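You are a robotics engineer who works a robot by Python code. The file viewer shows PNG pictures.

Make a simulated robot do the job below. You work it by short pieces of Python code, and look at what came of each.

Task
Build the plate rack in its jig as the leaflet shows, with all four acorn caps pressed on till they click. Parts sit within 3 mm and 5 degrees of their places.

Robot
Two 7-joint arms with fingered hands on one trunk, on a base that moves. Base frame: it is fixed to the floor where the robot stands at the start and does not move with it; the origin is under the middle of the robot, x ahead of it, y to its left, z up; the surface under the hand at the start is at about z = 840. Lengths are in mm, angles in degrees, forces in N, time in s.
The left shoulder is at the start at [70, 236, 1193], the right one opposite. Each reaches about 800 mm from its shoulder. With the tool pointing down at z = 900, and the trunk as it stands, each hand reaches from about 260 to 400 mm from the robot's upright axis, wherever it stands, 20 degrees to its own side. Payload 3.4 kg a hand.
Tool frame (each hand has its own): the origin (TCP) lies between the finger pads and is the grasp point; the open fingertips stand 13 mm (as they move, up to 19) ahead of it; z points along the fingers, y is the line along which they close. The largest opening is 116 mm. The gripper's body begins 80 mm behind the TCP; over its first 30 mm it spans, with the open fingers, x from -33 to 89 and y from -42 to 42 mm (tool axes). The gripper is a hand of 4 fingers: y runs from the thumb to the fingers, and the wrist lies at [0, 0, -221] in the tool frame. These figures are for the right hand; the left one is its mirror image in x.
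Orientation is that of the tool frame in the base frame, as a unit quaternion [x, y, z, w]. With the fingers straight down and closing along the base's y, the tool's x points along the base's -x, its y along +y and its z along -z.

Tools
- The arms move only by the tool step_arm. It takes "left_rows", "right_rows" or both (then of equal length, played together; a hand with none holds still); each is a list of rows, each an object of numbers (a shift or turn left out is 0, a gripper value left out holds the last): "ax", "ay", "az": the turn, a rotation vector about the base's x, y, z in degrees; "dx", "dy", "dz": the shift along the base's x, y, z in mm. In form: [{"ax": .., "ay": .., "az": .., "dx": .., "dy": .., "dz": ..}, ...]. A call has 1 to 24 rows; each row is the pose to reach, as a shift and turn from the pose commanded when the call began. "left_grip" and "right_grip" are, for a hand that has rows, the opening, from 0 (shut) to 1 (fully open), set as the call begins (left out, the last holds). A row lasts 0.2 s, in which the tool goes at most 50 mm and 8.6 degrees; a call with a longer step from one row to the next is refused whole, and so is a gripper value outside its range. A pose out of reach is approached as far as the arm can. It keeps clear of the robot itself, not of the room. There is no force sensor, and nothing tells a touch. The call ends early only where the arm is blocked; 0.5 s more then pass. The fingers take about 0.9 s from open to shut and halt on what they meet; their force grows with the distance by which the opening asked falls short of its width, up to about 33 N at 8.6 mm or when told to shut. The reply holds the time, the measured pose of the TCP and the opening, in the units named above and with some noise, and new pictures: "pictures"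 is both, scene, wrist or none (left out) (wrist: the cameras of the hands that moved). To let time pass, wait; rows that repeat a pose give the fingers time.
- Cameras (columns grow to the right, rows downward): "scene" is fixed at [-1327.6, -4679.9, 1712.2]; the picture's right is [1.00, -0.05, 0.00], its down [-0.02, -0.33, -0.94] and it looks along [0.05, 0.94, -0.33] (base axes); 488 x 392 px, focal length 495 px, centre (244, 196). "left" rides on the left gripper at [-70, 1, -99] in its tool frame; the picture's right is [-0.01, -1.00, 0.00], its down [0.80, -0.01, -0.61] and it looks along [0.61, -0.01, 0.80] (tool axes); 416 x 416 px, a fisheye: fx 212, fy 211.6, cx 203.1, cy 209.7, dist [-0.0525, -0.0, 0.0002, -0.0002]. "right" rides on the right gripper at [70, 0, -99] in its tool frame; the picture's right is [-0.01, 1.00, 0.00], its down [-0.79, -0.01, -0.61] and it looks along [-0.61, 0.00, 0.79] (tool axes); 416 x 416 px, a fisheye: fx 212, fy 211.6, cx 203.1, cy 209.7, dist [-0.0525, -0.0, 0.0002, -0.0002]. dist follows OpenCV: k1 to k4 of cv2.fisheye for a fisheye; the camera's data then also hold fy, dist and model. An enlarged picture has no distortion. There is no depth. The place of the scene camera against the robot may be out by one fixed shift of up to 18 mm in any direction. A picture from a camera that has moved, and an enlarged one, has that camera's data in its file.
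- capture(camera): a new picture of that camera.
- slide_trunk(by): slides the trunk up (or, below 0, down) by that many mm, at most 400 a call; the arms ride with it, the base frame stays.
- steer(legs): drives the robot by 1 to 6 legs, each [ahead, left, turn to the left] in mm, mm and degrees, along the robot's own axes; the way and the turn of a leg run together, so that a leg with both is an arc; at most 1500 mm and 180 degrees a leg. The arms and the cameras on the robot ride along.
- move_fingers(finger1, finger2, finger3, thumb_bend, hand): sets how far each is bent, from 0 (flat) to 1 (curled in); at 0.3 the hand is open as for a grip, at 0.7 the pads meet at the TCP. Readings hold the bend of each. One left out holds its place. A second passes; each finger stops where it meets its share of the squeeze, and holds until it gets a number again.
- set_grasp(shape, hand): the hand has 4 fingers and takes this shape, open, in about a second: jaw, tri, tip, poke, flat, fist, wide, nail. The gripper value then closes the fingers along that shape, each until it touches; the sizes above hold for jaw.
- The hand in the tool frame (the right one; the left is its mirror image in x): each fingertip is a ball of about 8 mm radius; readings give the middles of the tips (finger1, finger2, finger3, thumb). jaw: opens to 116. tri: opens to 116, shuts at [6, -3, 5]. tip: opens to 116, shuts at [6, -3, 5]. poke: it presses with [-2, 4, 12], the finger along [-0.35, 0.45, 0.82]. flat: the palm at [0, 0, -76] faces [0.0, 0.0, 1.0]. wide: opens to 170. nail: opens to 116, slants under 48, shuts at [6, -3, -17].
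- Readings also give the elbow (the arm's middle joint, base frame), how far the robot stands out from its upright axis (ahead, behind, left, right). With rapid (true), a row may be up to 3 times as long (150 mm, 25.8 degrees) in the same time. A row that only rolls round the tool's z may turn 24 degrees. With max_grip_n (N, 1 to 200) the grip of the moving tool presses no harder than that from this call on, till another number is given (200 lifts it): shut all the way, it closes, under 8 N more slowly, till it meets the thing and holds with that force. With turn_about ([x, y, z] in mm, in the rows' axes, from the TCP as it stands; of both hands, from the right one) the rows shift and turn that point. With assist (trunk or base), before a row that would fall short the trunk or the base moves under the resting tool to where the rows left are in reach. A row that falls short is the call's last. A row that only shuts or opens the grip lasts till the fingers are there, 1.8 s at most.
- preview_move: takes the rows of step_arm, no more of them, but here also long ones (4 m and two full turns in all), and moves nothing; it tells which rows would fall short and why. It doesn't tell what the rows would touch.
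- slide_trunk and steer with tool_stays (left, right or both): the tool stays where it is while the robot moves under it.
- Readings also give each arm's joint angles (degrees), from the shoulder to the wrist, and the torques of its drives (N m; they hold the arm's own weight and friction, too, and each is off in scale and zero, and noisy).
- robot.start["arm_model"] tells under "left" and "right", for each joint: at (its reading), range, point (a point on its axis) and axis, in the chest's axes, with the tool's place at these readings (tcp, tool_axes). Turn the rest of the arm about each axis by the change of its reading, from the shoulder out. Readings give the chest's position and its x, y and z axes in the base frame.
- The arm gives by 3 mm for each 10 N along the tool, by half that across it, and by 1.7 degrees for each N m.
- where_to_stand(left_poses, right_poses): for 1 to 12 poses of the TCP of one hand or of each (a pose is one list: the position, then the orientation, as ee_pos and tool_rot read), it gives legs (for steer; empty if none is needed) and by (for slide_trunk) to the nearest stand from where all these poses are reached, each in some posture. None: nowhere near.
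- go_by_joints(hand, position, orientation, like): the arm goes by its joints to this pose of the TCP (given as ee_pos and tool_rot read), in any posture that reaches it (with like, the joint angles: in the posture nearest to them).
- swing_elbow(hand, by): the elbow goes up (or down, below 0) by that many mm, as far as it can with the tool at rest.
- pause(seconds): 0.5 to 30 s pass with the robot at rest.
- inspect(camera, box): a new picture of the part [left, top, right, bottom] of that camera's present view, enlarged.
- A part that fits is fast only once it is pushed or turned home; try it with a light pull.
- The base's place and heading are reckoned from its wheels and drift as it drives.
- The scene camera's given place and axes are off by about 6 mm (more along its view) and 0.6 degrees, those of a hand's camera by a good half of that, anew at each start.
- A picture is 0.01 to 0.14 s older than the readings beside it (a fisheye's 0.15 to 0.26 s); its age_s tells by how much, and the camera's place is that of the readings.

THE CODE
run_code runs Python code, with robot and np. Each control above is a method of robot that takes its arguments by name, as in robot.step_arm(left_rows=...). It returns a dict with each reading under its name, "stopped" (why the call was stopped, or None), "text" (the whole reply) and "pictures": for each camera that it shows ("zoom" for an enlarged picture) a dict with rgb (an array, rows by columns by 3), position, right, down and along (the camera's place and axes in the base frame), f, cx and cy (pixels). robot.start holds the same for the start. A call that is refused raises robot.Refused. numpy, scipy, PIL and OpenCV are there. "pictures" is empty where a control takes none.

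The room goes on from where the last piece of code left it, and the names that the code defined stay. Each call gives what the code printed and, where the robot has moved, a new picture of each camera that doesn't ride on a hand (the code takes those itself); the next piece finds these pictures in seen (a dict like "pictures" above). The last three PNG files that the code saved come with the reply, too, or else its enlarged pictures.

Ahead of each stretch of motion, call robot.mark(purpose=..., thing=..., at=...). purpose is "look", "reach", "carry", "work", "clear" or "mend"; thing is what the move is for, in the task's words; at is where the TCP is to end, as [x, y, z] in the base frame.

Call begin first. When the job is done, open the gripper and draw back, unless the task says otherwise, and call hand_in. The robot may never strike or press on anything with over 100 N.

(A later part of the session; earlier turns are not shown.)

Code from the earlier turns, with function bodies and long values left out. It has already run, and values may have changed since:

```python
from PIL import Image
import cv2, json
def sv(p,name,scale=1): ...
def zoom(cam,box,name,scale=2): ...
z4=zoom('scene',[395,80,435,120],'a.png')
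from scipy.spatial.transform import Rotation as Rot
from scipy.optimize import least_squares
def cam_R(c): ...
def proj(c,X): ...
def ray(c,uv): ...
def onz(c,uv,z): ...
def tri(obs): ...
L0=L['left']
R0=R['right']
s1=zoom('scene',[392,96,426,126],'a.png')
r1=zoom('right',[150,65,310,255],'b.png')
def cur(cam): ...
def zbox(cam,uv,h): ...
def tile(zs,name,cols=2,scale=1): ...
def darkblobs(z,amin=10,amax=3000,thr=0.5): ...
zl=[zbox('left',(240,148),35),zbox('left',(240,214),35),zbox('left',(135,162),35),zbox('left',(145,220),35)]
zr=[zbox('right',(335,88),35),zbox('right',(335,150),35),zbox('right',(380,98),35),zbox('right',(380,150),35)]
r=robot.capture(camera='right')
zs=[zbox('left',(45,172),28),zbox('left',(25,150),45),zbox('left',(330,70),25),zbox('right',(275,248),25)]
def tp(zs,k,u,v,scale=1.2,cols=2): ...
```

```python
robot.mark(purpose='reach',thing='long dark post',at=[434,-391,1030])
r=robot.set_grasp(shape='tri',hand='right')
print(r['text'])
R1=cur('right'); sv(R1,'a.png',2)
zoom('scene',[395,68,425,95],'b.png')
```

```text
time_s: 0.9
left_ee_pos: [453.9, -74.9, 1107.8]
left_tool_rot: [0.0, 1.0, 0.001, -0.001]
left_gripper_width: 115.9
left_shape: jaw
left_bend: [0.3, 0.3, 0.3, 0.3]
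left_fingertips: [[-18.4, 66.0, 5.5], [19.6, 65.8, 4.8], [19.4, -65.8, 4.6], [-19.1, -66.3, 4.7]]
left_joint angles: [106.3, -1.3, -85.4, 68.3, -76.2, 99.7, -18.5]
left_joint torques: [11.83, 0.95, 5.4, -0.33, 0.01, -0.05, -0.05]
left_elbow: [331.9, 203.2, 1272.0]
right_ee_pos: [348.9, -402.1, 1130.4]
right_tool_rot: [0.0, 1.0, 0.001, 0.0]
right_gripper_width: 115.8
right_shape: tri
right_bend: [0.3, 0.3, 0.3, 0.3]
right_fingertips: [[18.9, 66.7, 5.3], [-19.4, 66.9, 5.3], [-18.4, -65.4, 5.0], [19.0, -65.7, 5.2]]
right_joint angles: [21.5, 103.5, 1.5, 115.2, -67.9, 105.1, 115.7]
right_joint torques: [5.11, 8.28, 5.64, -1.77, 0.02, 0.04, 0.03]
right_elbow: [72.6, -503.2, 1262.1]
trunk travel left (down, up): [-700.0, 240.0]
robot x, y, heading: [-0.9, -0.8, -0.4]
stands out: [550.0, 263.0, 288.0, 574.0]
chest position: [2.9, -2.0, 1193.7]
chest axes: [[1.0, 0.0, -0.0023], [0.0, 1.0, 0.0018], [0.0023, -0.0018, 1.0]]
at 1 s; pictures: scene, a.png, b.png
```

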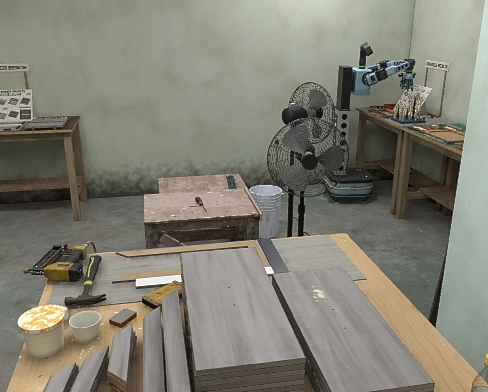

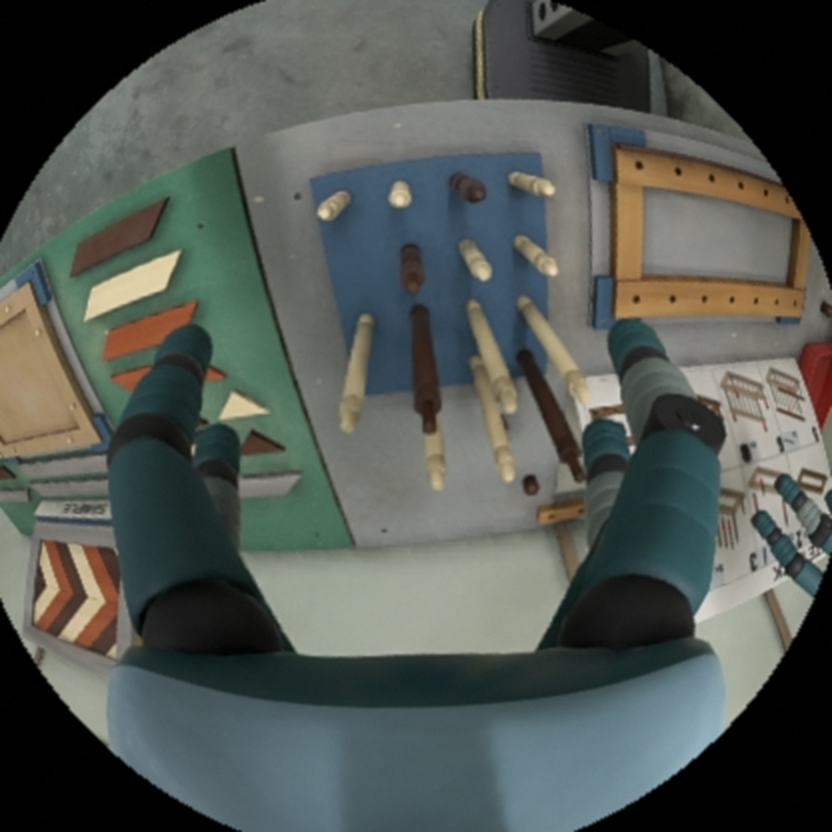

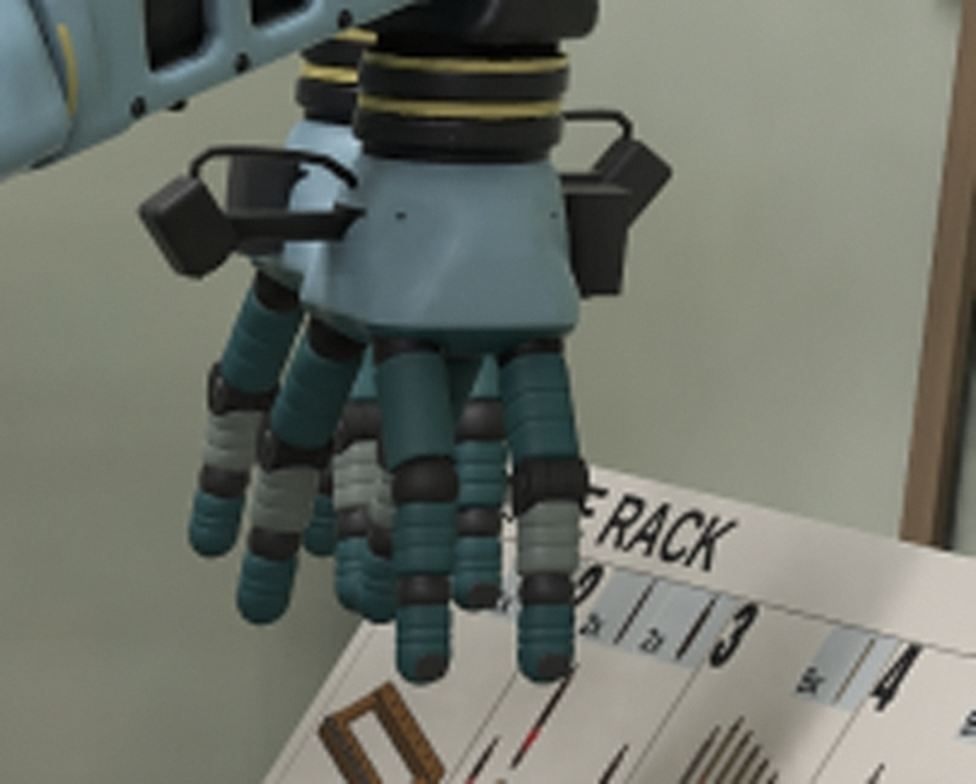

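```python
import pickle, time
last=r
def pose(rd,h): return np.array(rd[h+'_ee_pos'],float), Rot.from_quat(rd[h+'_tool_rot'])
def strip(c): return {k:v for k,v in c.items() if k!='rgb'}
FR=dict(o=np.array([310.5,-34.5]),yaw=np.radians(7.3),p=50.,w=146.,z=862.)
def hole(row,i,F=None):   # row 0 front, 1 back; i 0 (right) .. 6 (left)
    F=F or FR; ex=np.array([np.cos(F['yaw']),np.sin(F['yaw'])]); ey=np.array([-ex[1],ex[0]])
    xy=F['o']+ex*(row-0.5)*F['w']+ey*(i-3)*F['p']; return np.array([xy[0],xy[1],F['z']])
CAL={k:np.zeros(6) for k in ('left','right','scene')}   # rotvec (cam frame), shift (cam frame)
def corr(c,name,cal=None):
    cal=CAL[name] if cal is None else cal
    Rm=cam_R(c); Rn=Rot.from_rotvec(cal[:3]).as_matrix().T@Rm
    d=dict(c); d['right'],d['down'],d['along']=Rn; d['position']=np.asarray(c['position'])+cal[3:]@Rm; return d
def zat(cam,X,c0=None,h=35):
    c0=c0 or cur(cam); uv=proj(corr(c0,cam),X); return zbox(cam,uv,h)
def inview(z,uv,m=8): return m<uv[0]<z['rgb'].shape[1]-m and m<uv[1]<z['rgb'].shape[0]-m
def fit_hole(z,cam,X,rad=4.6,tol=9):
    # rectify onto the plane z=X[2], find dark disc
    zc=corr(z,cam); s=0.125; g=np.arange(-16,16.01,s); GX,GY=np.meshgrid(g,g)
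    P=np.stack([X[0]+GX,X[1]+GY,np.full_like(GX,X[2])],-1); uv=proj(zc,P).astype(np.float32)
    im=cv2.remap(z['rgb'],uv[...,0],uv[...,1],cv2.INTER_CUBIC,borderValue=(0,0,255)).astype(float)
    r_=im[...,0]; wood=(r_>1.45*im[...,2])&(r_>60)
    if wood.mean()<0.3: return None
    bg=np.median(r_[wood]); m=((r_<0.62*bg)).astype(np.uint8)
    n,lab,st,ce=cv2.connectedComponentsWithStats(m); best=None
    for i in range(1,n):
        a=st[i,4]*s*s; w,h=st[i,2]*s,st[i,3]*s; c=ce[i]*s-16
        if 40<a<110 and abs(w-h)<1.6 and a>0.7*w*h and np.hypot(*c)<tol: best=(c,a)
    if best is None: return None
    Xc=np.array([X[0]+best[0][0],X[1]+best[0][1],X[2]]); u=proj(zc,Xc)
    return u,Xc,2*np.sqrt(best[1]/np.pi)
OBS=[]   # (cam, shot id, camera dict, uv, name, sigma mm)
SHOT=[0]
def obs_holes(cam,which=None,verbose=True,rec=True):
    c0=cur(cam); SHOT[0]+=1; out={}
    for row in (0,1):
        for i in range(7):
            if which is not None and (row,i) not in which: continue
            X=hole(row,i); uv=proj(corr(c0,cam),X)
            if np.hypot(uv[0]-c0['cx'],uv[1]-c0['cy'])>215 or not inview(c0,uv,3): continue
            z=zbox(cam,uv,30)
            if not inview(z,proj(corr(z,cam),X),15): continue
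            f=fit_hole(z,cam,X)
            if f is None: continue
            out[(row,i)]=f[1]
            if rec: OBS.append((cam,SHOT[0],strip(z),f[0],('H',row,i)))
            if verbose: print(cam,row,i,'f',z['f'],f[1],'d',(f[1]-X)[:2],'dia %.1f'%f[2])
    return out
a=obs_holes('left'); b=obs_holes('right')
```

```text
left 0 0 f 1328.3 [ 255.69 -192.06  862.  ] d [-1.46  0.5 ] dia 9.5
left 0 1 f 1404.6 [ 249.62 -142.34  862.  ] d [-1.18  0.62] dia 9.6
left 0 2 f 1436.3 [243.46 -92.8  862.  ] d [-0.99  0.57] dia 9.6
left 0 3 f 1429.8 [237.23 -43.34 862.  ] d [-0.86  0.44] dia 9.6
left 0 4 f 1380.2 [231.23   6.22 862.  ] d [-0.51  0.4 ] dia 9.5
left 0 5 f 1295.9 [225.13  55.56 862.  ] d [-0.25  0.14] dia 9.3
left 0 6 f 1187.1 [219.02 104.92 862.  ] d [-0.01 -0.09] dia 9.3
left 1 0 f 1169.6 [ 400.42 -173.5   862.  ] d [-1.54  0.51] dia 9.6
left 1 1 f 1255.0 [ 394.25 -123.99  862.  ] d [-1.37  0.42] dia 9.6
left 1 2 f 1309.2 [388.18 -74.44 862.  ] d [-1.08  0.38] dia 9.6
left 1 3 f 1282.8 [381.96 -25.05 862.  ] d [-0.94  0.17] dia 9.5
left 1 4 f 1235.4 [375.7   24.22 862.  ] d [-0.85 -0.15] dia 9.5
left 1 5 f 1108.5 [369.39  73.48 862.  ] d [-0.81 -0.49] dia 9.5
left 1 6 f 974.4 [363.32 122.84 862.  ] d [-0.53 -0.72] dia 9.4
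right 0 1 f 263.9 [ 258.64 -138.91  862.  ] d [7.84 4.05] dia 8.5
right 0 2 f 264.7 [252.12 -90.84 862.  ] d [7.68 2.53] dia 8.5
right 0 3 f 264.4 [245.64 -42.57 862.  ] d [7.55 1.2 ] dia 8.6
right 0 4 f 262.8 [239.16   5.45 862.  ] d [ 7.42 -0.36] dia 8.6
right 1 0 f 825.3 [ 406.74 -167.76  862.  ] d [4.77 6.25] dia 9.2
right 1 1 f 684.9 [ 400.33 -119.22  862.  ] d [4.71 5.2 ] dia 9.1
right 1 2 f 569.1 [393.59 -71.16 862.  ] d [4.33 3.66] dia 9.0
right 1 3 f 459.4 [386.98 -23.05 862.  ] d [4.07 2.18] dia 9.0
right 1 4 f 211.9 [380.09  24.42 862.  ] d [3.53 0.05] dia 8.3
right 1 5 f 212.1 [373.61  72.52 862.  ] d [ 3.41 -1.44] dia 8.1
right 1 6 f 212.2 [366.87 120.43 862.  ] d [ 3.03 -3.13] dia 8.1
at 1 s; pictures: 062_zoom.png, 063_zoom.png, 064_zoom.png
```

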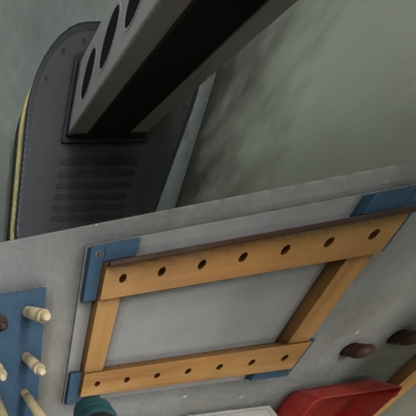

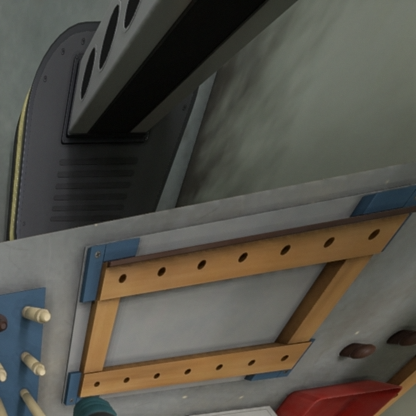

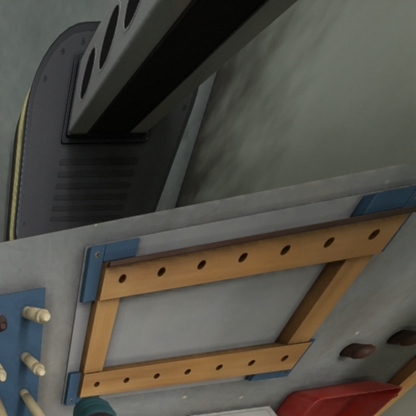

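```python
def tips(rd,h):
    p,Rr=pose(rd,h); return p+Rr.apply(np.array(rd[h+'_fingertips']))
def draw_ball(z,cam,C,rad,im=None,col=(255,0,0),cal=None):
    im=z['rgb'].copy() if im is None else im; zc=corr(z,cam,cal); d=C-zc['position']; D=np.linalg.norm(d); d/=D
    a=np.cross(d,[0.3,0.5,0.8]); a/=np.linalg.norm(a); b=np.cross(d,a); t=np.linspace(0,2*np.pi,48,endpoint=False)
    al=np.arcsin(rad/D); P=zc['position']+100*(np.cos(al)*d+np.sin(al)*(np.outer(np.cos(t),a)+np.outer(np.sin(t),b)))
    for u in proj(zc,P): cv2.circle(im,(int(round(u[0])),int(round(u[1]))),1,col,-1)
    return im
ZT={}
for h in ('right','left'):
    c0=cur(h); T=tips(last,h); ims=[]
    for k in range(4):
        z=zat(h,T[k],c0,28); ZT[h,k]=z; ims.append(draw_ball(z,h,T[k],8))
    tile(ims,h+'.png',scale=1.2)
```

```text
at 1 s; pictures: right.png, left.png
```

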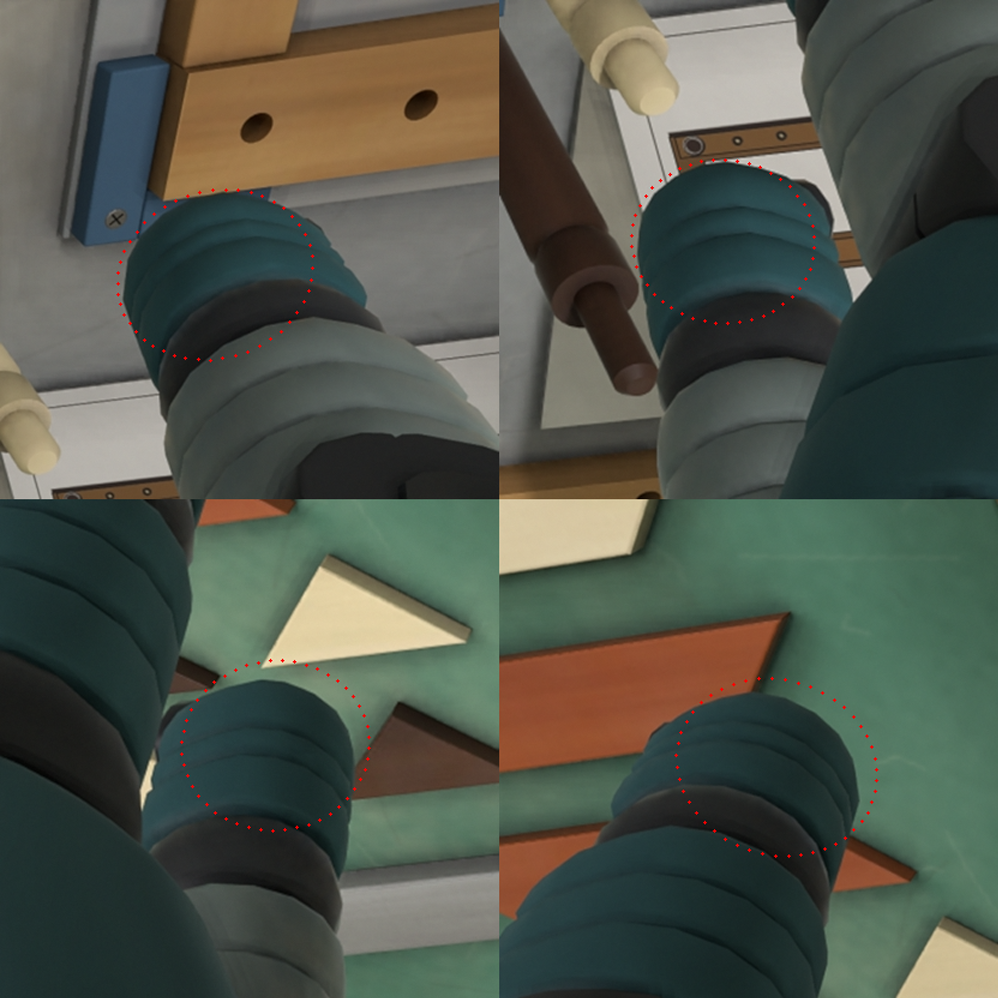

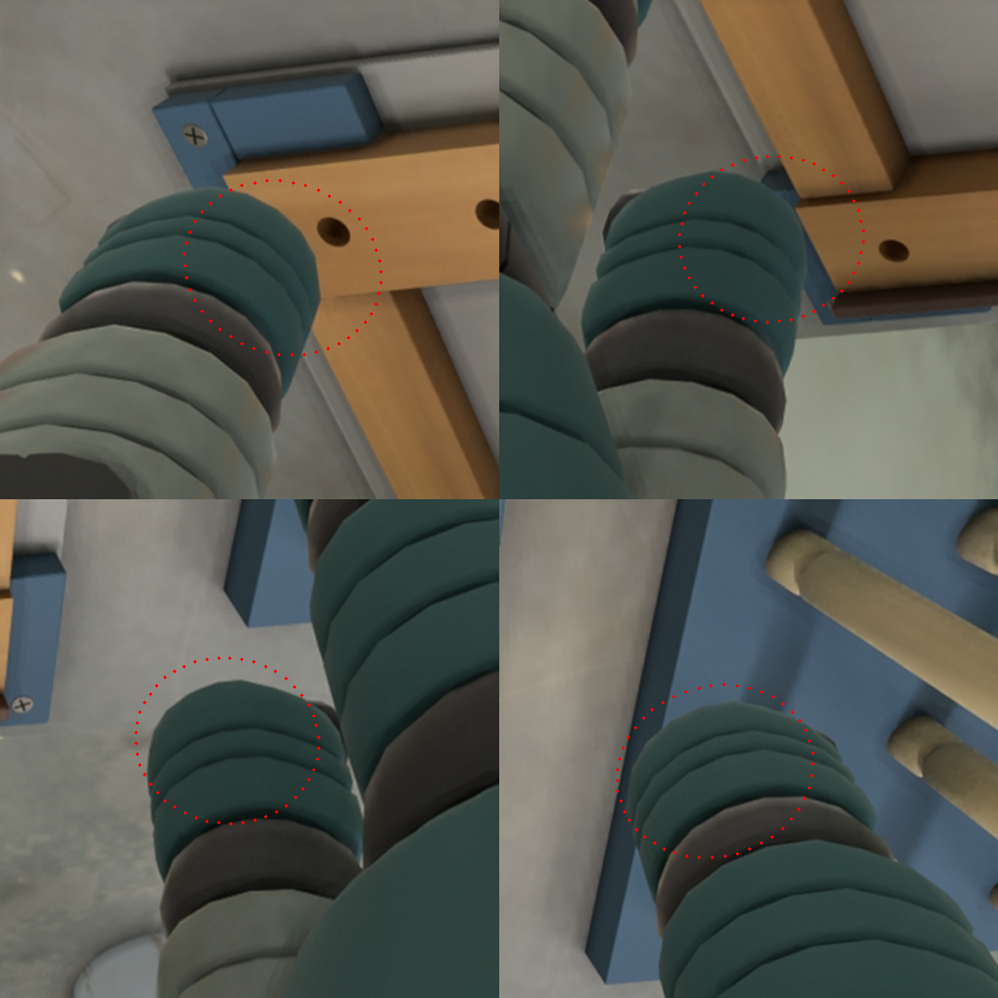

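```python
def ony(c,uv,y):
    d=ray(c,np.array(uv,float)); p=np.asarray(c['position']); return p+d*((y-p[1])/d[1])
for nm,y,pts in [('c3 long post',-391,dict(base=(585,610),low=(587,572),colb=(631,215),sh=(633,175),top=(641,98))),
  ('b3 short post',-399,dict(base=(422,617),low=(424,580),colb=(440,440),sh=(444,402),top=(452,325))),
  ('a2 short post',-357,dict(base=(188,597),colb=(208,422),sh=(211,385),top=(217,310))),
  ('c4 long',-441,dict(base=(659,640),low=(660,600),colb=(706,238),sh=(710,200))),
  ('c2 long',-341,dict(base=(511,585),colb=(556,190),sh=(559,151),top=(565,112))),
  ('a4 short',-458,dict(base=(330,653),colb=(348,473),sh=(351,433),top=(356,391))),
  ('holder corner',-484,dict(top=(294,675),bot=(292,729))),
  ('cap',-300,dict(top=(884,544),bot=(877,614),l=(848,580),r=(915,580))),
  ('width c3',-391,dict(l=(607,195),r=(657,195),tl=(623,140),tr=(652,140),ml=(585,400),mr=(635,400))),
  ('width c4',-441,dict(l=(687,220),r=(728,220),ml=(667,420),mr=(712,420)))]:
    print(nm,{k:np.round(ony(s1,np.array(v)/2,y)[[0,2]],1).tolist() for k,v in pts.items()})
AM=robot.start['arm_model']
def chest(rd): return np.array(rd['chest position']),np.array(rd['chest axes']).T
def fk(h,q,rd=None,full=False):
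    m=AM[h]; Rm=np.eye(3); t=np.zeros(3); pts=[]
    for j in range(7):
        a=np.array(m['axis'][j]); a=a/np.linalg.norm(a); p=np.array(m['point'][j]); pts.append(Rm@p+t)
        Rj=Rot.from_rotvec(a*np.radians(q[j]-m['at'][j])).as_matrix()
        t=t+Rm@(p-Rj@p); Rm=Rm@Rj
    cp,cR=chest(rd or last); P=cp+cR@(Rm@np.array(m['tcp'])+t); RR=cR@Rm@np.array(m['tool_axes']).T
    if full: return P,RR,[cp+cR@p for p in pts]
    return P,RR
print(fk('right',last['right_joint angles']),fk('left',last['left_joint angles']))
```

```text
c3 long post {'base': [395.7, 895.1], 'low': [394.9, 908.1], 'colb': [396.1, 1028.6], 'sh': [395.2, 1042.0], 'top': [395.0, 1067.7]}
b3 short post {'base': [336.5, 894.8], 'low': [335.8, 907.4], 'colb': [336.0, 954.8], 'sh': [335.9, 967.6], 'top': [335.8, 993.5]}
a2 short post {'base': [270.6, 894.4], 'colb': [271.2, 954.3], 'sh': [270.9, 966.8], 'top': [270.3, 992.3]}
c4 long {'base': [402.2, 894.2], 'low': [400.9, 907.7], 'colb': [402.3, 1028.8], 'sh': [402.2, 1041.3]}
c2 long {'base': [388.9, 894.5], 'colb': [389.2, 1029.3], 'sh': [388.8, 1042.5], 'top': [389.3, 1055.6]}
a4 short {'base': [283.5, 894.2], 'colb': [283.1, 954.5], 'sh': [282.7, 967.9], 'top': [282.8, 981.8]}
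holder corner {'top': [262.2, 892.0], 'bot': [263.5, 873.9]}
cap {'top': [535.3, 899.8], 'bot': [535.9, 875.3], 'l': [524.1, 887.3], 'r': [547.9, 887.1]}
width c3 {'l': [387.1, 1035.4], 'r': [404.2, 1035.2], 'tl': [390.5, 1053.7], 'tr': [400.4, 1053.6], 'ml': [387.5, 966.5], 'mr': [404.7, 966.3]}
width c4 {'l': [395.2, 1034.8], 'r': [409.1, 1034.7], 'ml': [396.2, 968.2], 'mr': [411.6, 968.1]}
(array([ 346.06, -399.45, 1132.37]), array([[-1., -0., -0.],
       [-0.,  1.,  0.],
       [ 0.,  0., -1.]])) (array([ 452.5 ,  -72.38, 1109.29]), array([[-1., -0., -0.],
       [-0.,  1., -0.],
       [ 0., -0., -1.]]))
at 1 s; pictures: none, as the robot has not moved
```

```python
DOWN=Rot.from_quat([0,1,0,0])
def ori(yaw=0,pitch=0,roll=0):  # yaw about z after tilts about base y (pitch) and x (roll)
    return Rot.from_euler('z',yaw,degrees=True)*Rot.from_euler('y',pitch,degrees=True)*Rot.from_euler('x',roll,degrees=True)*DOWN
def row_of(p0,R0_,p,Rr):
    rv=(Rr*R0_.inv()).as_rotvec(degrees=True); d=np.asarray(p)-p0
    return dict(dx=float(d[0]),dy=float(d[1]),dz=float(d[2]),ax=float(rv[0]),ay=float(rv[1]),az=float(rv[2]))
def prev(h,wps):
    p0,Rr0=pose(last,h); rows=[row_of(p0,Rr0,p,Rr) for p,Rr in wps]
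    r=robot.preview_move(**{h+'_rows':rows}); return r['text']
for yaw in (0,45,90,-45):
    print('yaw',yaw)
    print(prev('right',[((434,-391,1003),ori(yaw)),((434,-391,1080),ori(yaw)),((365,123,1080),ori(yaw)),((365,123,1000),ori(yaw))]))
    print(prev('right',[((494,-383,1080),ori(yaw)),((494,-383,1000),ori(yaw)),((480,-283,1000),ori(yaw)),((307,-357,930),ori(yaw)),((258,-190,930),ori(yaw)),((221,106,990),ori(yaw)),((221,106,930),ori(yaw))]))
```

```text
yaw 0
right hand would fall short: row 3, 4 (row 3: the arm would meet the other arm; short by 250.0 mm and 0.0 degrees; the last pose is in reach with the trunk moved by 50.0 mm; with assist the robot looks for a place from which the rows are in reach)
right fingertips at the last pose, as now bent (base frame): [[345.0, 190.0, 995.0], [383.0, 190.0, 995.0], [383.0, 58.0, 996.0], [345.0, 58.0, 996.0]]
right hand would fall short: row 5, 6, 7 (row 5: joint 4 at its end (1 is at the shoulder); short by 120.0 mm and 0.0 degrees; the last pose is in reach with the trunk moved by 50.0 mm; with assist the robot looks for a place from which the rows are in reach)
right fingertips at the last pose, as now bent (base frame): [[201.0, 173.0, 925.0], [239.0, 173.0, 925.0], [239.0, 41.0, 926.0], [201.0, 41.0, 926.0]]
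yaw 45
right hand would fall short: row 3, 4 (row 3: the arm would meet the other arm; short by 249.0 mm and 0.0 degrees; the last pose is in reach with the trunk moved by 50.0 mm; with assist the robot looks for a place from which the rows are in reach)
right fingertips at the last pose, as now bent (base frame): [[303.0, 157.0, 995.0], [330.0, 184.0, 995.0], [424.0, 91.0, 996.0], [397.0, 64.0, 996.0]]
right hand would fall short: row 5, 6, 7 (row 5: joint 4 at its end (1 is at the shoulder); short by 121.0 mm and 0.0 degrees; another posture of the arm reaches the last pose; with assist the robot looks for a place from which the rows are in reach)
right fingertips at the last pose, as now bent (base frame): [[159.0, 140.0, 925.0], [186.0, 167.0, 925.0], [280.0, 74.0, 926.0], [253.0, 47.0, 926.0]]
yaw 90
right hand would fall short: row 3, 4 (row 3: the arm would meet the other arm; short by 247.0 mm and 0.0 degrees; the last pose is in reach with the trunk moved by 50.0 mm; with assist the robot looks for a place from which the rows are in reach)
right fingertips at the last pose, as now bent (base frame): [[298.0, 105.0, 995.0], [298.0, 143.0, 995.0], [430.0, 143.0, 996.0], [430.0, 105.0, 996.0]]
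right hand would fall short: row 5, 6, 7 (row 5: joint 4 at its end (1 is at the shoulder); short by 120.0 mm and 0.0 degrees; another posture of the arm reaches the last pose; with assist the robot looks for a place from which the rows are in reach)
right fingertips at the last pose, as now bent (base frame): [[154.0, 88.0, 925.0], [154.0, 126.0, 925.0], [286.0, 126.0, 926.0], [286.0, 88.0, 926.0]]
yaw -45
right hand would fall short: row 3, 4 (row 3: joint 2, 7 at its end (1 is at the shoulder); short by 343.0 mm and 0.0 degrees; the last pose is in reach with the trunk moved by 50.0 mm; with assist the robot looks for a place from which the rows are in reach)
right fingertips at the last pose, as now bent (base frame): [[397.0, 184.0, 995.0], [424.0, 157.0, 995.0], [330.0, 64.0, 996.0], [303.0, 91.0, 996.0]]
right hand would fall short: row 5, 6, 7 (row 5: joint 2, 4, 7 at its end (1 is at the shoulder); short by 121.0 mm and 1.0 degrees; another posture of the arm reaches the last pose; with assist the robot looks for a place from which the rows are in reach)
right fingertips at the last pose, as now bent (base frame): [[253.0, 167.0, 925.0], [280.0, 140.0, 925.0], [186.0, 47.0, 926.0], [159.0, 74.0, 926.0]]
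at 1 s; pictures: scene
```

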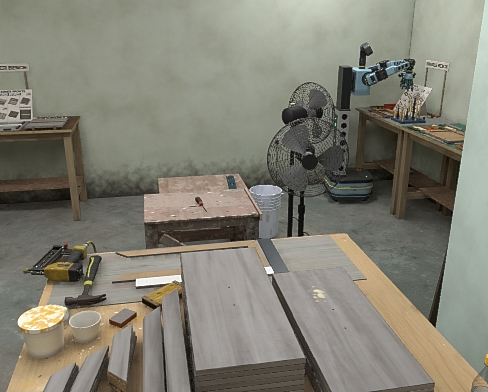

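```python
def ik(h,P,Rr,q0,dz=0,w=0.0,rd=None,base=None):
    lo,hi=np.array(AM[h]['range']).T; Rt=Rr.as_matrix(); P=np.array(P,float)-[0,0,dz]
    mid=(lo+hi)/2; half=(hi-lo)/2
    def f(q):
        p,R_=fk(h,q,rd); e=Rot.from_matrix(R_@Rt.T).as_rotvec()
        return np.r_[p-P,e*300,w*((q-mid)/half)**5,0.002*(q-q0)]
    s=least_squares(f,np.clip(q0,lo+.01,hi-.01),bounds=(lo,hi),max_nfev=60)
    return s.x,np.linalg.norm(s.fun[:6]),np.min(np.minimum(s.x-lo,hi-s.x))
q0=np.array(last['right_joint angles'])
P=dict(c3=(434,-391,1060),d3=(494,-383,1060),d1=(480,-283,1000),a1=(302,-307,930),a1u=(302,-307,1020),a4=(322,-458,930),F0=(258,-190,930),F0u=(258,-190,1020),F3=(240,-42,930),F3u=(240,-42,1020),F6=(221,106,930),B0=(403,-172,1000),B6=(365,123,1000),B6u=(365,123,1050))
t0=time.time()
for dz in (80,160,230):
    print('trunk',dz)
    for k,p in P.items():
        q,e,m=ik('right',p,ori(20),q0,dz,w=1.0); print('  ',k,np.round(q),'err %.1f margin %.0f'%(e,m),'elbow',np.round(fk('right',q,full=True)[2][3]+[0,0,dz]))
print(time.time()-t0)
```

```text
trunk 80
   c3 [ 80.  79. -78. 106. -91.  93.  96.] err 0.0 margin 22 elbow [ 149. -499. 1266.]
   d3 [ 83.  67. -80.  90. -93.  94.  93.] err 0.0 margin 21 elbow [ 204. -476. 1262.]
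   d1 [  69.   59.  -73.  100. -101.   91.  110.] err 0.0 margin 24 elbow [ 228. -455. 1222.]
   a1 [  -2.   88.  -25.  136. -112.   73.  120.] err 0.0 margin 8 elbow [  95. -509. 1249.]
   a1u [  3. 109. -16. 142. -88.  68. 118.] err 0.0 margin 2 elbow [  93. -497. 1356.]
   a4 [  8. 107. -42. 115. -88.  53.  88.] err 0.0 margin 29 elbow [  83. -504. 1335.]
   F0 [  45.   67.  -77.  144. -124.   87.  146.] err 4.9 margin 0 elbow [ 168. -476. 1183.]
   F0u [-36. 140.  28. 144. -75.  50. 145.] err 31.2 margin 0 elbow [ 220. -400. 1436.]
   F3 [-66. 147.  48. 142. -98.  50. 172.] err 72.1 margin 0 elbow [ 298. -367. 1354.]
   F3u [-66. 147.  66. 142. -84.  64. 172.] err 37.3 margin 0 elbow [ 297. -363. 1362.]
   F6 [-66. 147.  57. 142. -92.  46. 172.] err 184.1 margin 0 elbow [ 298. -365. 1358.]
   B0 [-57. 140.  43. 119. -78.  58. 135.] err 0.0 margin 7 elbow [ 268. -397. 1377.]
   B6 [-66. 147.  65. 127. -82.  53. 159.] err 171.7 margin 0 elbow [ 298. -363. 1362.]
   B6u [-66. 147.  72. 125. -78.  59. 158.] err 159.6 margin 0 elbow [ 297. -362. 1365.]
trunk 160
   c3 [  40.   74.  -46.  104. -103.   89.   95.] err 0.0 margin 26 elbow [ 147. -493. 1294.]
   d3 [  54.   62.  -54.   88. -106.   92.   91.] err 0.0 margin 23 elbow [ 201. -466. 1279.]
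   d1 [  64.   56.  -80.   95. -105.   80.  109.] err 0.0 margin 35 elbow [ 231. -447. 1282.]
   a1 [   5.   77.  -43.  126. -125.   69.  118.] err 0.0 margin 18 elbow [  98. -498. 1274.]
   a1u [ -28.   98.    0.  137. -106.   65.  122.] err 0.0 margin 7 elbow [ 114. -507. 1375.]
   a4 [  -4.   92.  -36.  106. -101.   51.   90.] err 0.0 margin 38 elbow [  93. -510. 1346.]
   F0 [ -66.  147.   19.  135. -120.   35.  172.] err 28.9 margin 0 elbow [ 295. -377. 1424.]
   F0u [  67.   67.  -97.  144. -118.   82.  150.] err 9.2 margin 0 elbow [ 191. -476. 1298.]
   F3 [  31.   29.  -82.  123. -145.   97.  156.] err 0.0 margin 16 elbow [ 205. -345. 1140.]
   F3u [-66. 147.  50. 142. -97.  52. 172.] err 67.4 margin 0 elbow [ 298. -367. 1435.]
   F6 [  33.   -2.  -88.   97. -146.   99.  163.] err 0.0 margin 9 elbow [ 221. -198. 1127.]
   B0 [-66. 147.  37. 114. -85.  46. 139.] err 1.5 margin 0 elbow [ 298. -371. 1430.]
   B6 [-66. 147.  55. 128. -89.  44. 160.] err 199.8 margin 0 elbow [ 298. -365. 1437.]
   B6u [-66. 147.  62. 128. -85.  50. 159.] err 181.0 margin 0 elbow [ 298. -364. 1440.]
trunk 230
   c3 [  36.   70.  -51.   99. -108.   80.   94.] err 0.0 margin 35 elbow [ 151. -486. 1343.]
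   d3 [  46.   58.  -54.   83. -111.   84.   89.] err 0.0 margin 31 elbow [ 201. -455. 1322.]
   d1 [  50.   50.  -71.   87. -114.   76.  105.] err 0.0 margin 39 elbow [ 226. -429. 1305.]
   a1 [  11.   69.  -56.  114. -131.   63.  117.] err 0.0 margin 30 elbow [ 108. -483. 1308.]
   a1u [   2.   79.  -38.  129. -122.   71.  118.] err 0.0 margin 15 elbow [  96. -501. 1355.]
   a4 [   4.   78.  -45.   95. -109.   51.   87.] err 0.0 margin 49 elbow [  95. -500. 1351.]
   F0 [   1.   50.  -53.  121. -151.   79.  128.] err 0.0 margin 13 elbow [  90. -432. 1232.]
   F0u [  17.   61.  -61.  137. -138.   87.  138.] err 0.0 margin 7 elbow [ 129. -463. 1281.]
   F3 [  23.   28.  -81.  111. -153.   87.  150.] err 0.0 margin 11 elbow [ 175. -337. 1191.]
   F3u [  27.   28.  -76.  126. -146.  102.  154.] err 0.1 margin 13 elbow [ 192. -340. 1200.]
   F6 [  32.   -2.  -93.   86. -148.   87.  162.] err 0.0 margin 10 elbow [ 214. -196. 1193.]
   B0 [  45.   46.  -73.  106. -124.   82.  128.] err 0.0 margin 33 elbow [ 224. -412. 1280.]
   B6 [-66. 147.  47. 129. -95.  37. 161.] err 232.6 margin 0 elbow [ 298. -367. 1504.]
   B6u [-66. 147.  53. 129. -91.  42. 160.] err 208.5 margin 0 elbow [ 298. -366. 1506.]
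4.674565076828003
at 1 s; pictures: none, as the robot has not moved
```

```python
def _rot(a,th):
    K=np.array([[0,-a[2],a[1]],[a[2],0,-a[0]],[-a[1],a[0],0]]); return np.eye(3)+np.sin(th)*K+(1-np.cos(th))*K@K
AMn={h:dict(ax=np.array([np.array(a)/np.linalg.norm(a) for a in AM[h]['axis']]),pt=np.array(AM[h]['point']),at=np.array(AM[h]['at']),tcp=np.array(AM[h]['tcp']),ta=np.array(AM[h]['tool_axes']).T,rng=np.array(AM[h]['range'])) for h in AM}
def fkJ(h,q):
    m=AMn[h]; Rm=np.eye(3); t=np.zeros(3); A=[];Pn=[]
    for j in range(7):
        a=m['ax'][j]; p=m['pt'][j]; A.append(Rm@a); Pn.append(Rm@p+t)
        Rj=_rot(a,np.radians(q[j]-m['at'][j])); t=t+Rm@(p-Rj@p); Rm=Rm@Rj
    P=Rm@m['tcp']+t; A=np.array(A); Pn=np.array(Pn)
    return P,Rm@m['ta'],np.vstack([np.cross(A,P-Pn).T,300*A.T])*np.pi/180,Pn
def ik2(h,P,Rt,q,it=60):   # chest frame
    m=AMn[h]; lo,hi=m['rng'].T; q=q.copy()
    for i in range(it):
        p,R_,J,Pn=fkJ(h,q); E=Rt@R_.T; e=np.r_[P-p,150*np.array([E[2,1]-E[1,2],E[0,2]-E[2,0],E[1,0]-E[0,1]])]
        n=np.linalg.norm(e); e=e*min(1,60/max(n,1e-9))
        Ji=J.T@np.linalg.inv(J@J.T+0.02*np.eye(6))
        g=np.exp(-(q-lo)/15)-np.exp(-(hi-q)/15)
        q=np.clip(q+Ji@e+(np.eye(7)-Ji@J)@g*(25 if i<it-6 else 0),lo,hi)
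    return q,n,np.minimum(q-lo,hi-q),Pn
def tochest(P,Rr,st):
    bx,by,hd,dz=st; Rz=_rot(np.array([0,0,1.]),np.radians(hd))
    return Rz.T@(np.array(P,float)-[bx+3,by-2,1193.7+dz]),Rz.T@Rr.as_matrix()
def evalstand(st,yaw,P,verbose=False,h='right'):
    out=[]
    for k,p in P.items():
        q,n,mg,Pn=ik2(h,*tochest(p,ori(yaw),st),np.array([50,50,-70,100,-115,85,110.])); 
        out.append((mg.min()-n,k,int(np.argmin(mg))+1))
        if verbose: print('  ',k,np.round(q),'err %.1f'%n,'margin %.0f'%mg.min(),'elbow',np.round(Pn[3]))
    return min(out)
P2={k:P[k] for k in ('d3','a1u','a4','F0','F0u','F3u','F6','B6','B6u')}
t0=time.time()
for hd in (0,15):
  for bx in (0,-40,-80):
    for by in (0,50):
        print(hd,bx,by,[(dz,)+tuple(round(float(v),0) if not isinstance(v,str) else v for v in evalstand((bx,by,hd,dz),45,P2)) for dz in (120,200)])
print(time.time()-t0)
```

```text
0 0 0 [(120, -50.0, 'F0u', 4.0), (200, 3.0, 'F0u', 4.0)]
0 0 50 [(120, -61.0, 'F0u', 4.0), (200, 2.0, 'F0u', 4.0)]
0 -40 0 [(120, 2.0, 'F0u', 4.0), (200, 10.0, 'F0u', 4.0)]
0 -40 50 [(120, 1.0, 'F0u', 4.0), (200, 9.0, 'F0u', 4.0)]
0 -80 0 [(120, 10.0, 'F0u', 4.0), (200, 8.0, 'B6', 2.0)]
0 -80 50 [(120, 10.0, 'F0u', 4.0), (200, 17.0, 'F0u', 4.0)]
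15 0 0 [(120, -210.0, 'F0u', 4.0), (200, -70.0, 'F0u', 4.0)]
15 0 50 [(120, -214.0, 'F0u', 4.0), (200, -72.0, 'F0u', 4.0)]
15 -40 0 [(120, -97.0, 'F0u', 4.0), (200, -11.0, 'F0u', 4.0)]
15 -40 50 [(120, -100.0, 'F0u', 4.0), (200, -9.0, 'F0u', 4.0)]
15 -80 0 [(120, -21.0, 'F0u', 4.0), (200, 6.0, 'F0u', 4.0)]
15 -80 50 [(120, -21.0, 'F0u', 4.0), (200, 6.0, 'F0u', 4.0)]
3.4351367950439453
at 1 s; pictures: none, as the robot has not moved
```

```python
print('wall foot',onz(L0,(303/2,500/2),0),onz(L0,(288/2,550/2),0),onz(L0,(270/2,590/2),0))
off=np.array([38,0,-34])
print('leaflet top right',[ony(z4,(831/2,170/2),y)+off for y in (-190,-200)], 'bottom left',ony(z4,(58/2,583/2),202)+off)
for yaw in (0,20,45,70,97):
    print(yaw,evalstand((-70,50,0,190),yaw,P))
evalstand((-70,50,0,190),45,P,True)
zoom('scene',[310,160,390,215],'a.png')
zoom('scene',[340,30,470,140],'b.png')
```

```text
wall foot [-846.63  370.28    0.  ] [-1250.57   522.84     0.  ] [-1721.     743.31     0.  ]
leaflet top right [array([ 666.11, -190.  , 1102.51]), array([ 661.75, -200.  , 1103.79])] bottom left [460.19 202.   846.81]
0 (np.float64(5.116841273077459), 'F6', 7)
20 (np.float64(13.455399024087276), 'F0u', 4)
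45 (np.float64(13.456765995029599), 'F0u', 4)
70 (np.float64(13.457354275815995), 'F0u', 4)
97 (np.float64(13.457840528117), 'F0u', 4)
   c3 [ 72.  65. -83.  76. -95.  79.  56.] err 0.0 margin 36 elbow [ 204. -469.  -40.]
   d3 [ 77.  49. -87.  53. -92.  79.  49.] err 0.0 margin 36 elbow [ 262. -423.  -43.]
   d1 [ 70.  45. -87.  66. -98.  73.  66.] err 0.0 margin 42 elbow [ 267. -409.  -71.]
   a1 [  41.   73.  -77.  104. -114.   61.   81.] err 0.0 margin 40 elbow [ 143. -487.  -76.]
   a1u [  47.   82.  -71.  116. -106.   71.   81.] err 0.0 margin 28 elbow [ 122. -501.  -38.]
   a4 [ 39.  76. -72.  79. -96.  57.  48.] err 0.0 margin 58 elbow [ 134. -492.  -66.]
   F0 [  45.   64.  -87.  118. -127.   68.  106.] err 0.0 margin 26 elbow [ 172. -467. -101.]
   F0u [  55.   71.  -84.  131. -116.   77.  107.] err 0.0 margin 13 elbow [ 163. -484.  -62.]
   F3 [  55.   37. -100.  114. -129.   75.  130.] err 0.0 margin 30 elbow [ 259. -375. -137.]
   F3u [  71.   40. -101.  126. -116.   81.  135.] err 0.0 margin 18 elbow [ 281. -387.  -80.]
   F6 [  55.    7. -101.   95. -126.   80.  140.] err 0.0 margin 30 elbow [ 290. -238. -161.]
   B0 [  69.   48.  -92.   94. -105.   74.   94.] err 0.0 margin 41 elbow [ 258. -419.  -71.]
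   B6 [  72.   -1.  -98.   70. -105.   77.  119.] err 0.0 margin 22 elbow [ 326. -201.  -87.]
   B6u [ 80.   0. -99.  76. -97.  79. 122.] err 0.0 margin 23 elbow [ 336. -208.  -49.]
at 1 s; pictures: a.png, b.png
```

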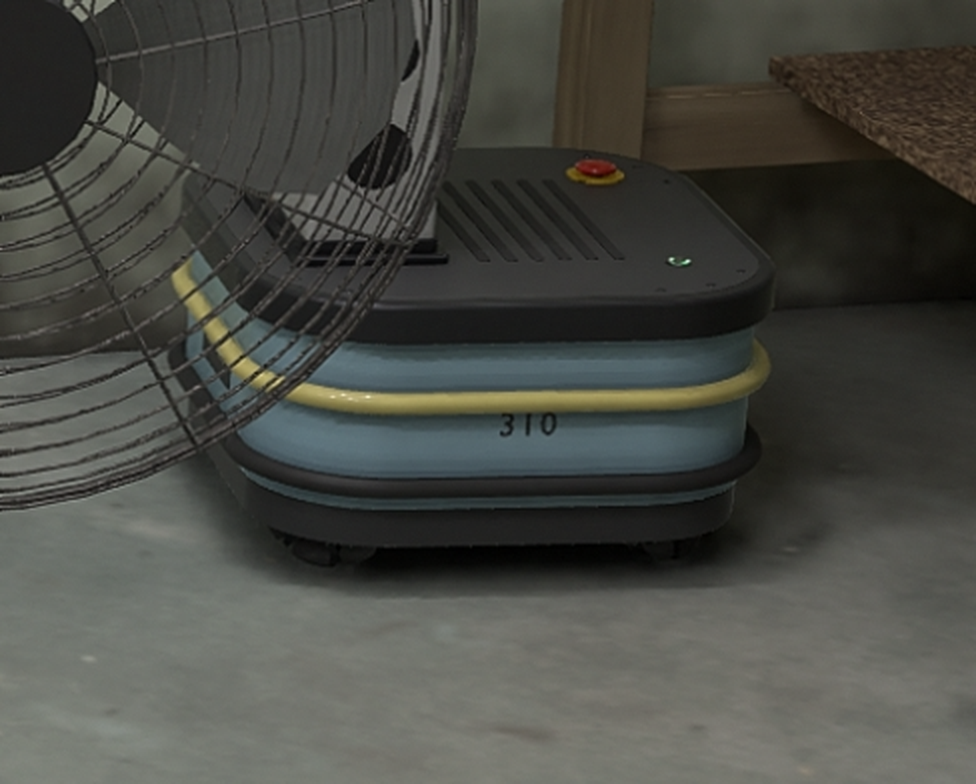

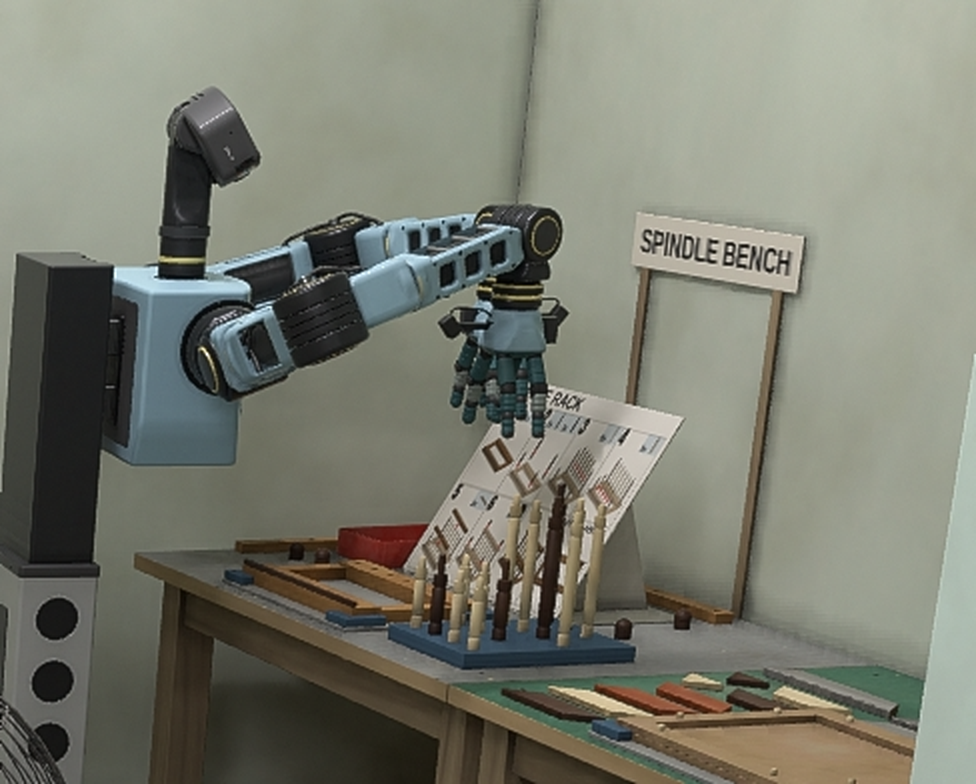

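```python
z=zbox('right',(325,40),45); sv(z,'a.png',2); zw=z
z=zbox('left',(150,265),45); sv(z,'b.png',2); zw2=z
zw3=zoom('scene',[240,120,400,230],'c.png')
```

```text
at 1 s; pictures: a.png, b.png, c.png
```

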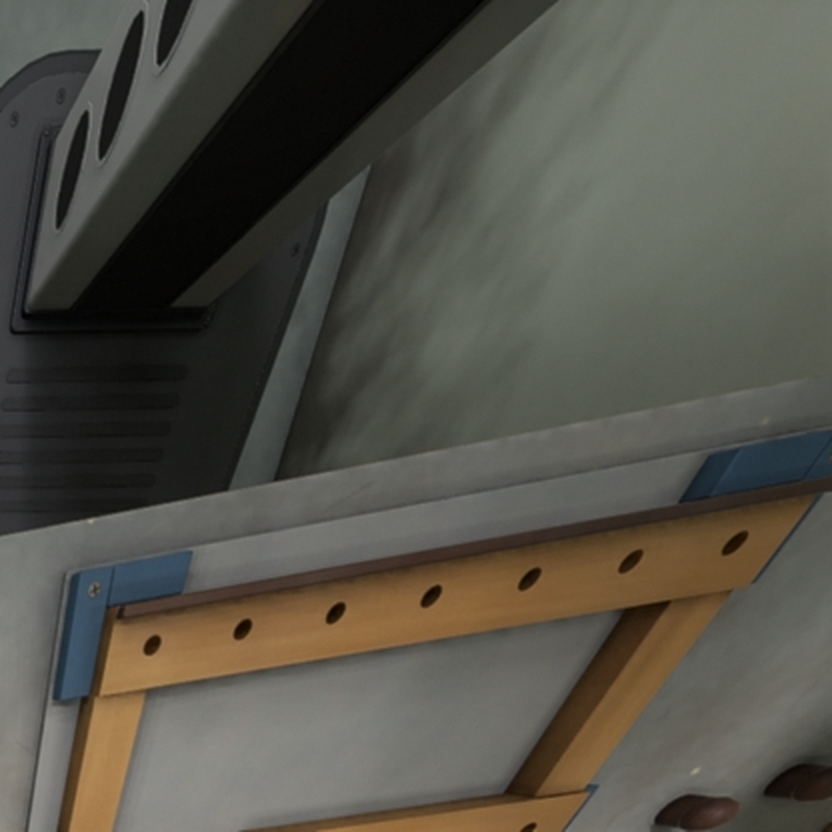

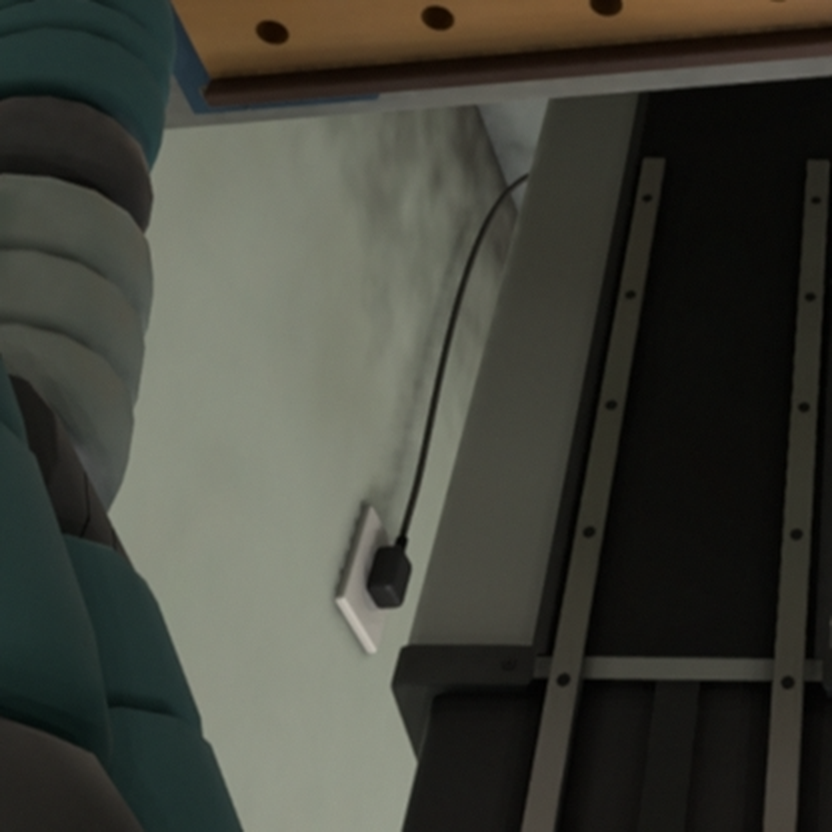

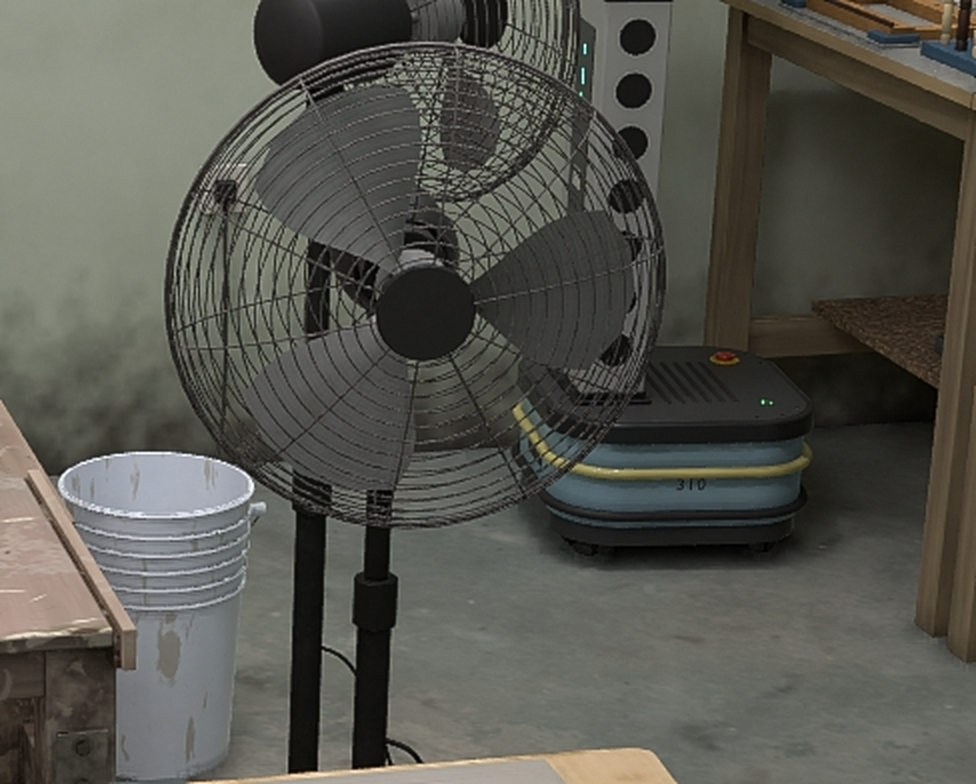

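```python
print(onz(zw,(369/2,168/2),0),onz(zw,(275/2,478/2),0),onz(zw2,(477/2,107/2),0),onz(zw2,(518/2,210/2),0))
ql=np.array(last['left_joint angles'])
st=(-70,50,0,190)
for p,yaw in [((330,280,1080),90),((300,250,1100),90),((400,300,1080),60),((330,280,1080),7),((440,400,860),7)]:
    q,n,mg,Pn=ik2('left',*tochest(p,ori(yaw),st),ql); print(p,yaw,np.round(q),round(n,1),mg.min().round(),'elbow',Pn[3]+[-67,48,1384])
```

```text
[-255.15  389.78    0.  ] [ 18.92 429.95   0.  ] [-649.83  358.79    0.  ] [-809.54  336.76    0.  ]
(330, 280, 1080) 90 [  84.   63.  -99.  120. -100.   79.   58.] 0.0 24.0 elbow [ 148.39  517.   1363.64]
(300, 250, 1100) 90 [  88.   62. -101.  127.  -98.   81.   67.] 0.0 17.0 elbow [ 155.12  513.22 1373.85]
(400, 300, 1080) 60 [ 86.  56. -99. 102. -95.  78.  17.] 0.0 37.0 elbow [ 176.12  496.82 1365.71]
(330, 280, 1080) 7 [  84.   63.  -99.  120. -100.   79.  -25.] 0.0 24.0 elbow [ 148.26  517.   1362.74]
(440, 400, 860) 7 [ 56.  39. -91.  51. -97.  56. -68.] 0.0 49.0 elbow [ 191.31  435.69 1254.29]
at 1 s; pictures: none, as the robot has not moved
```

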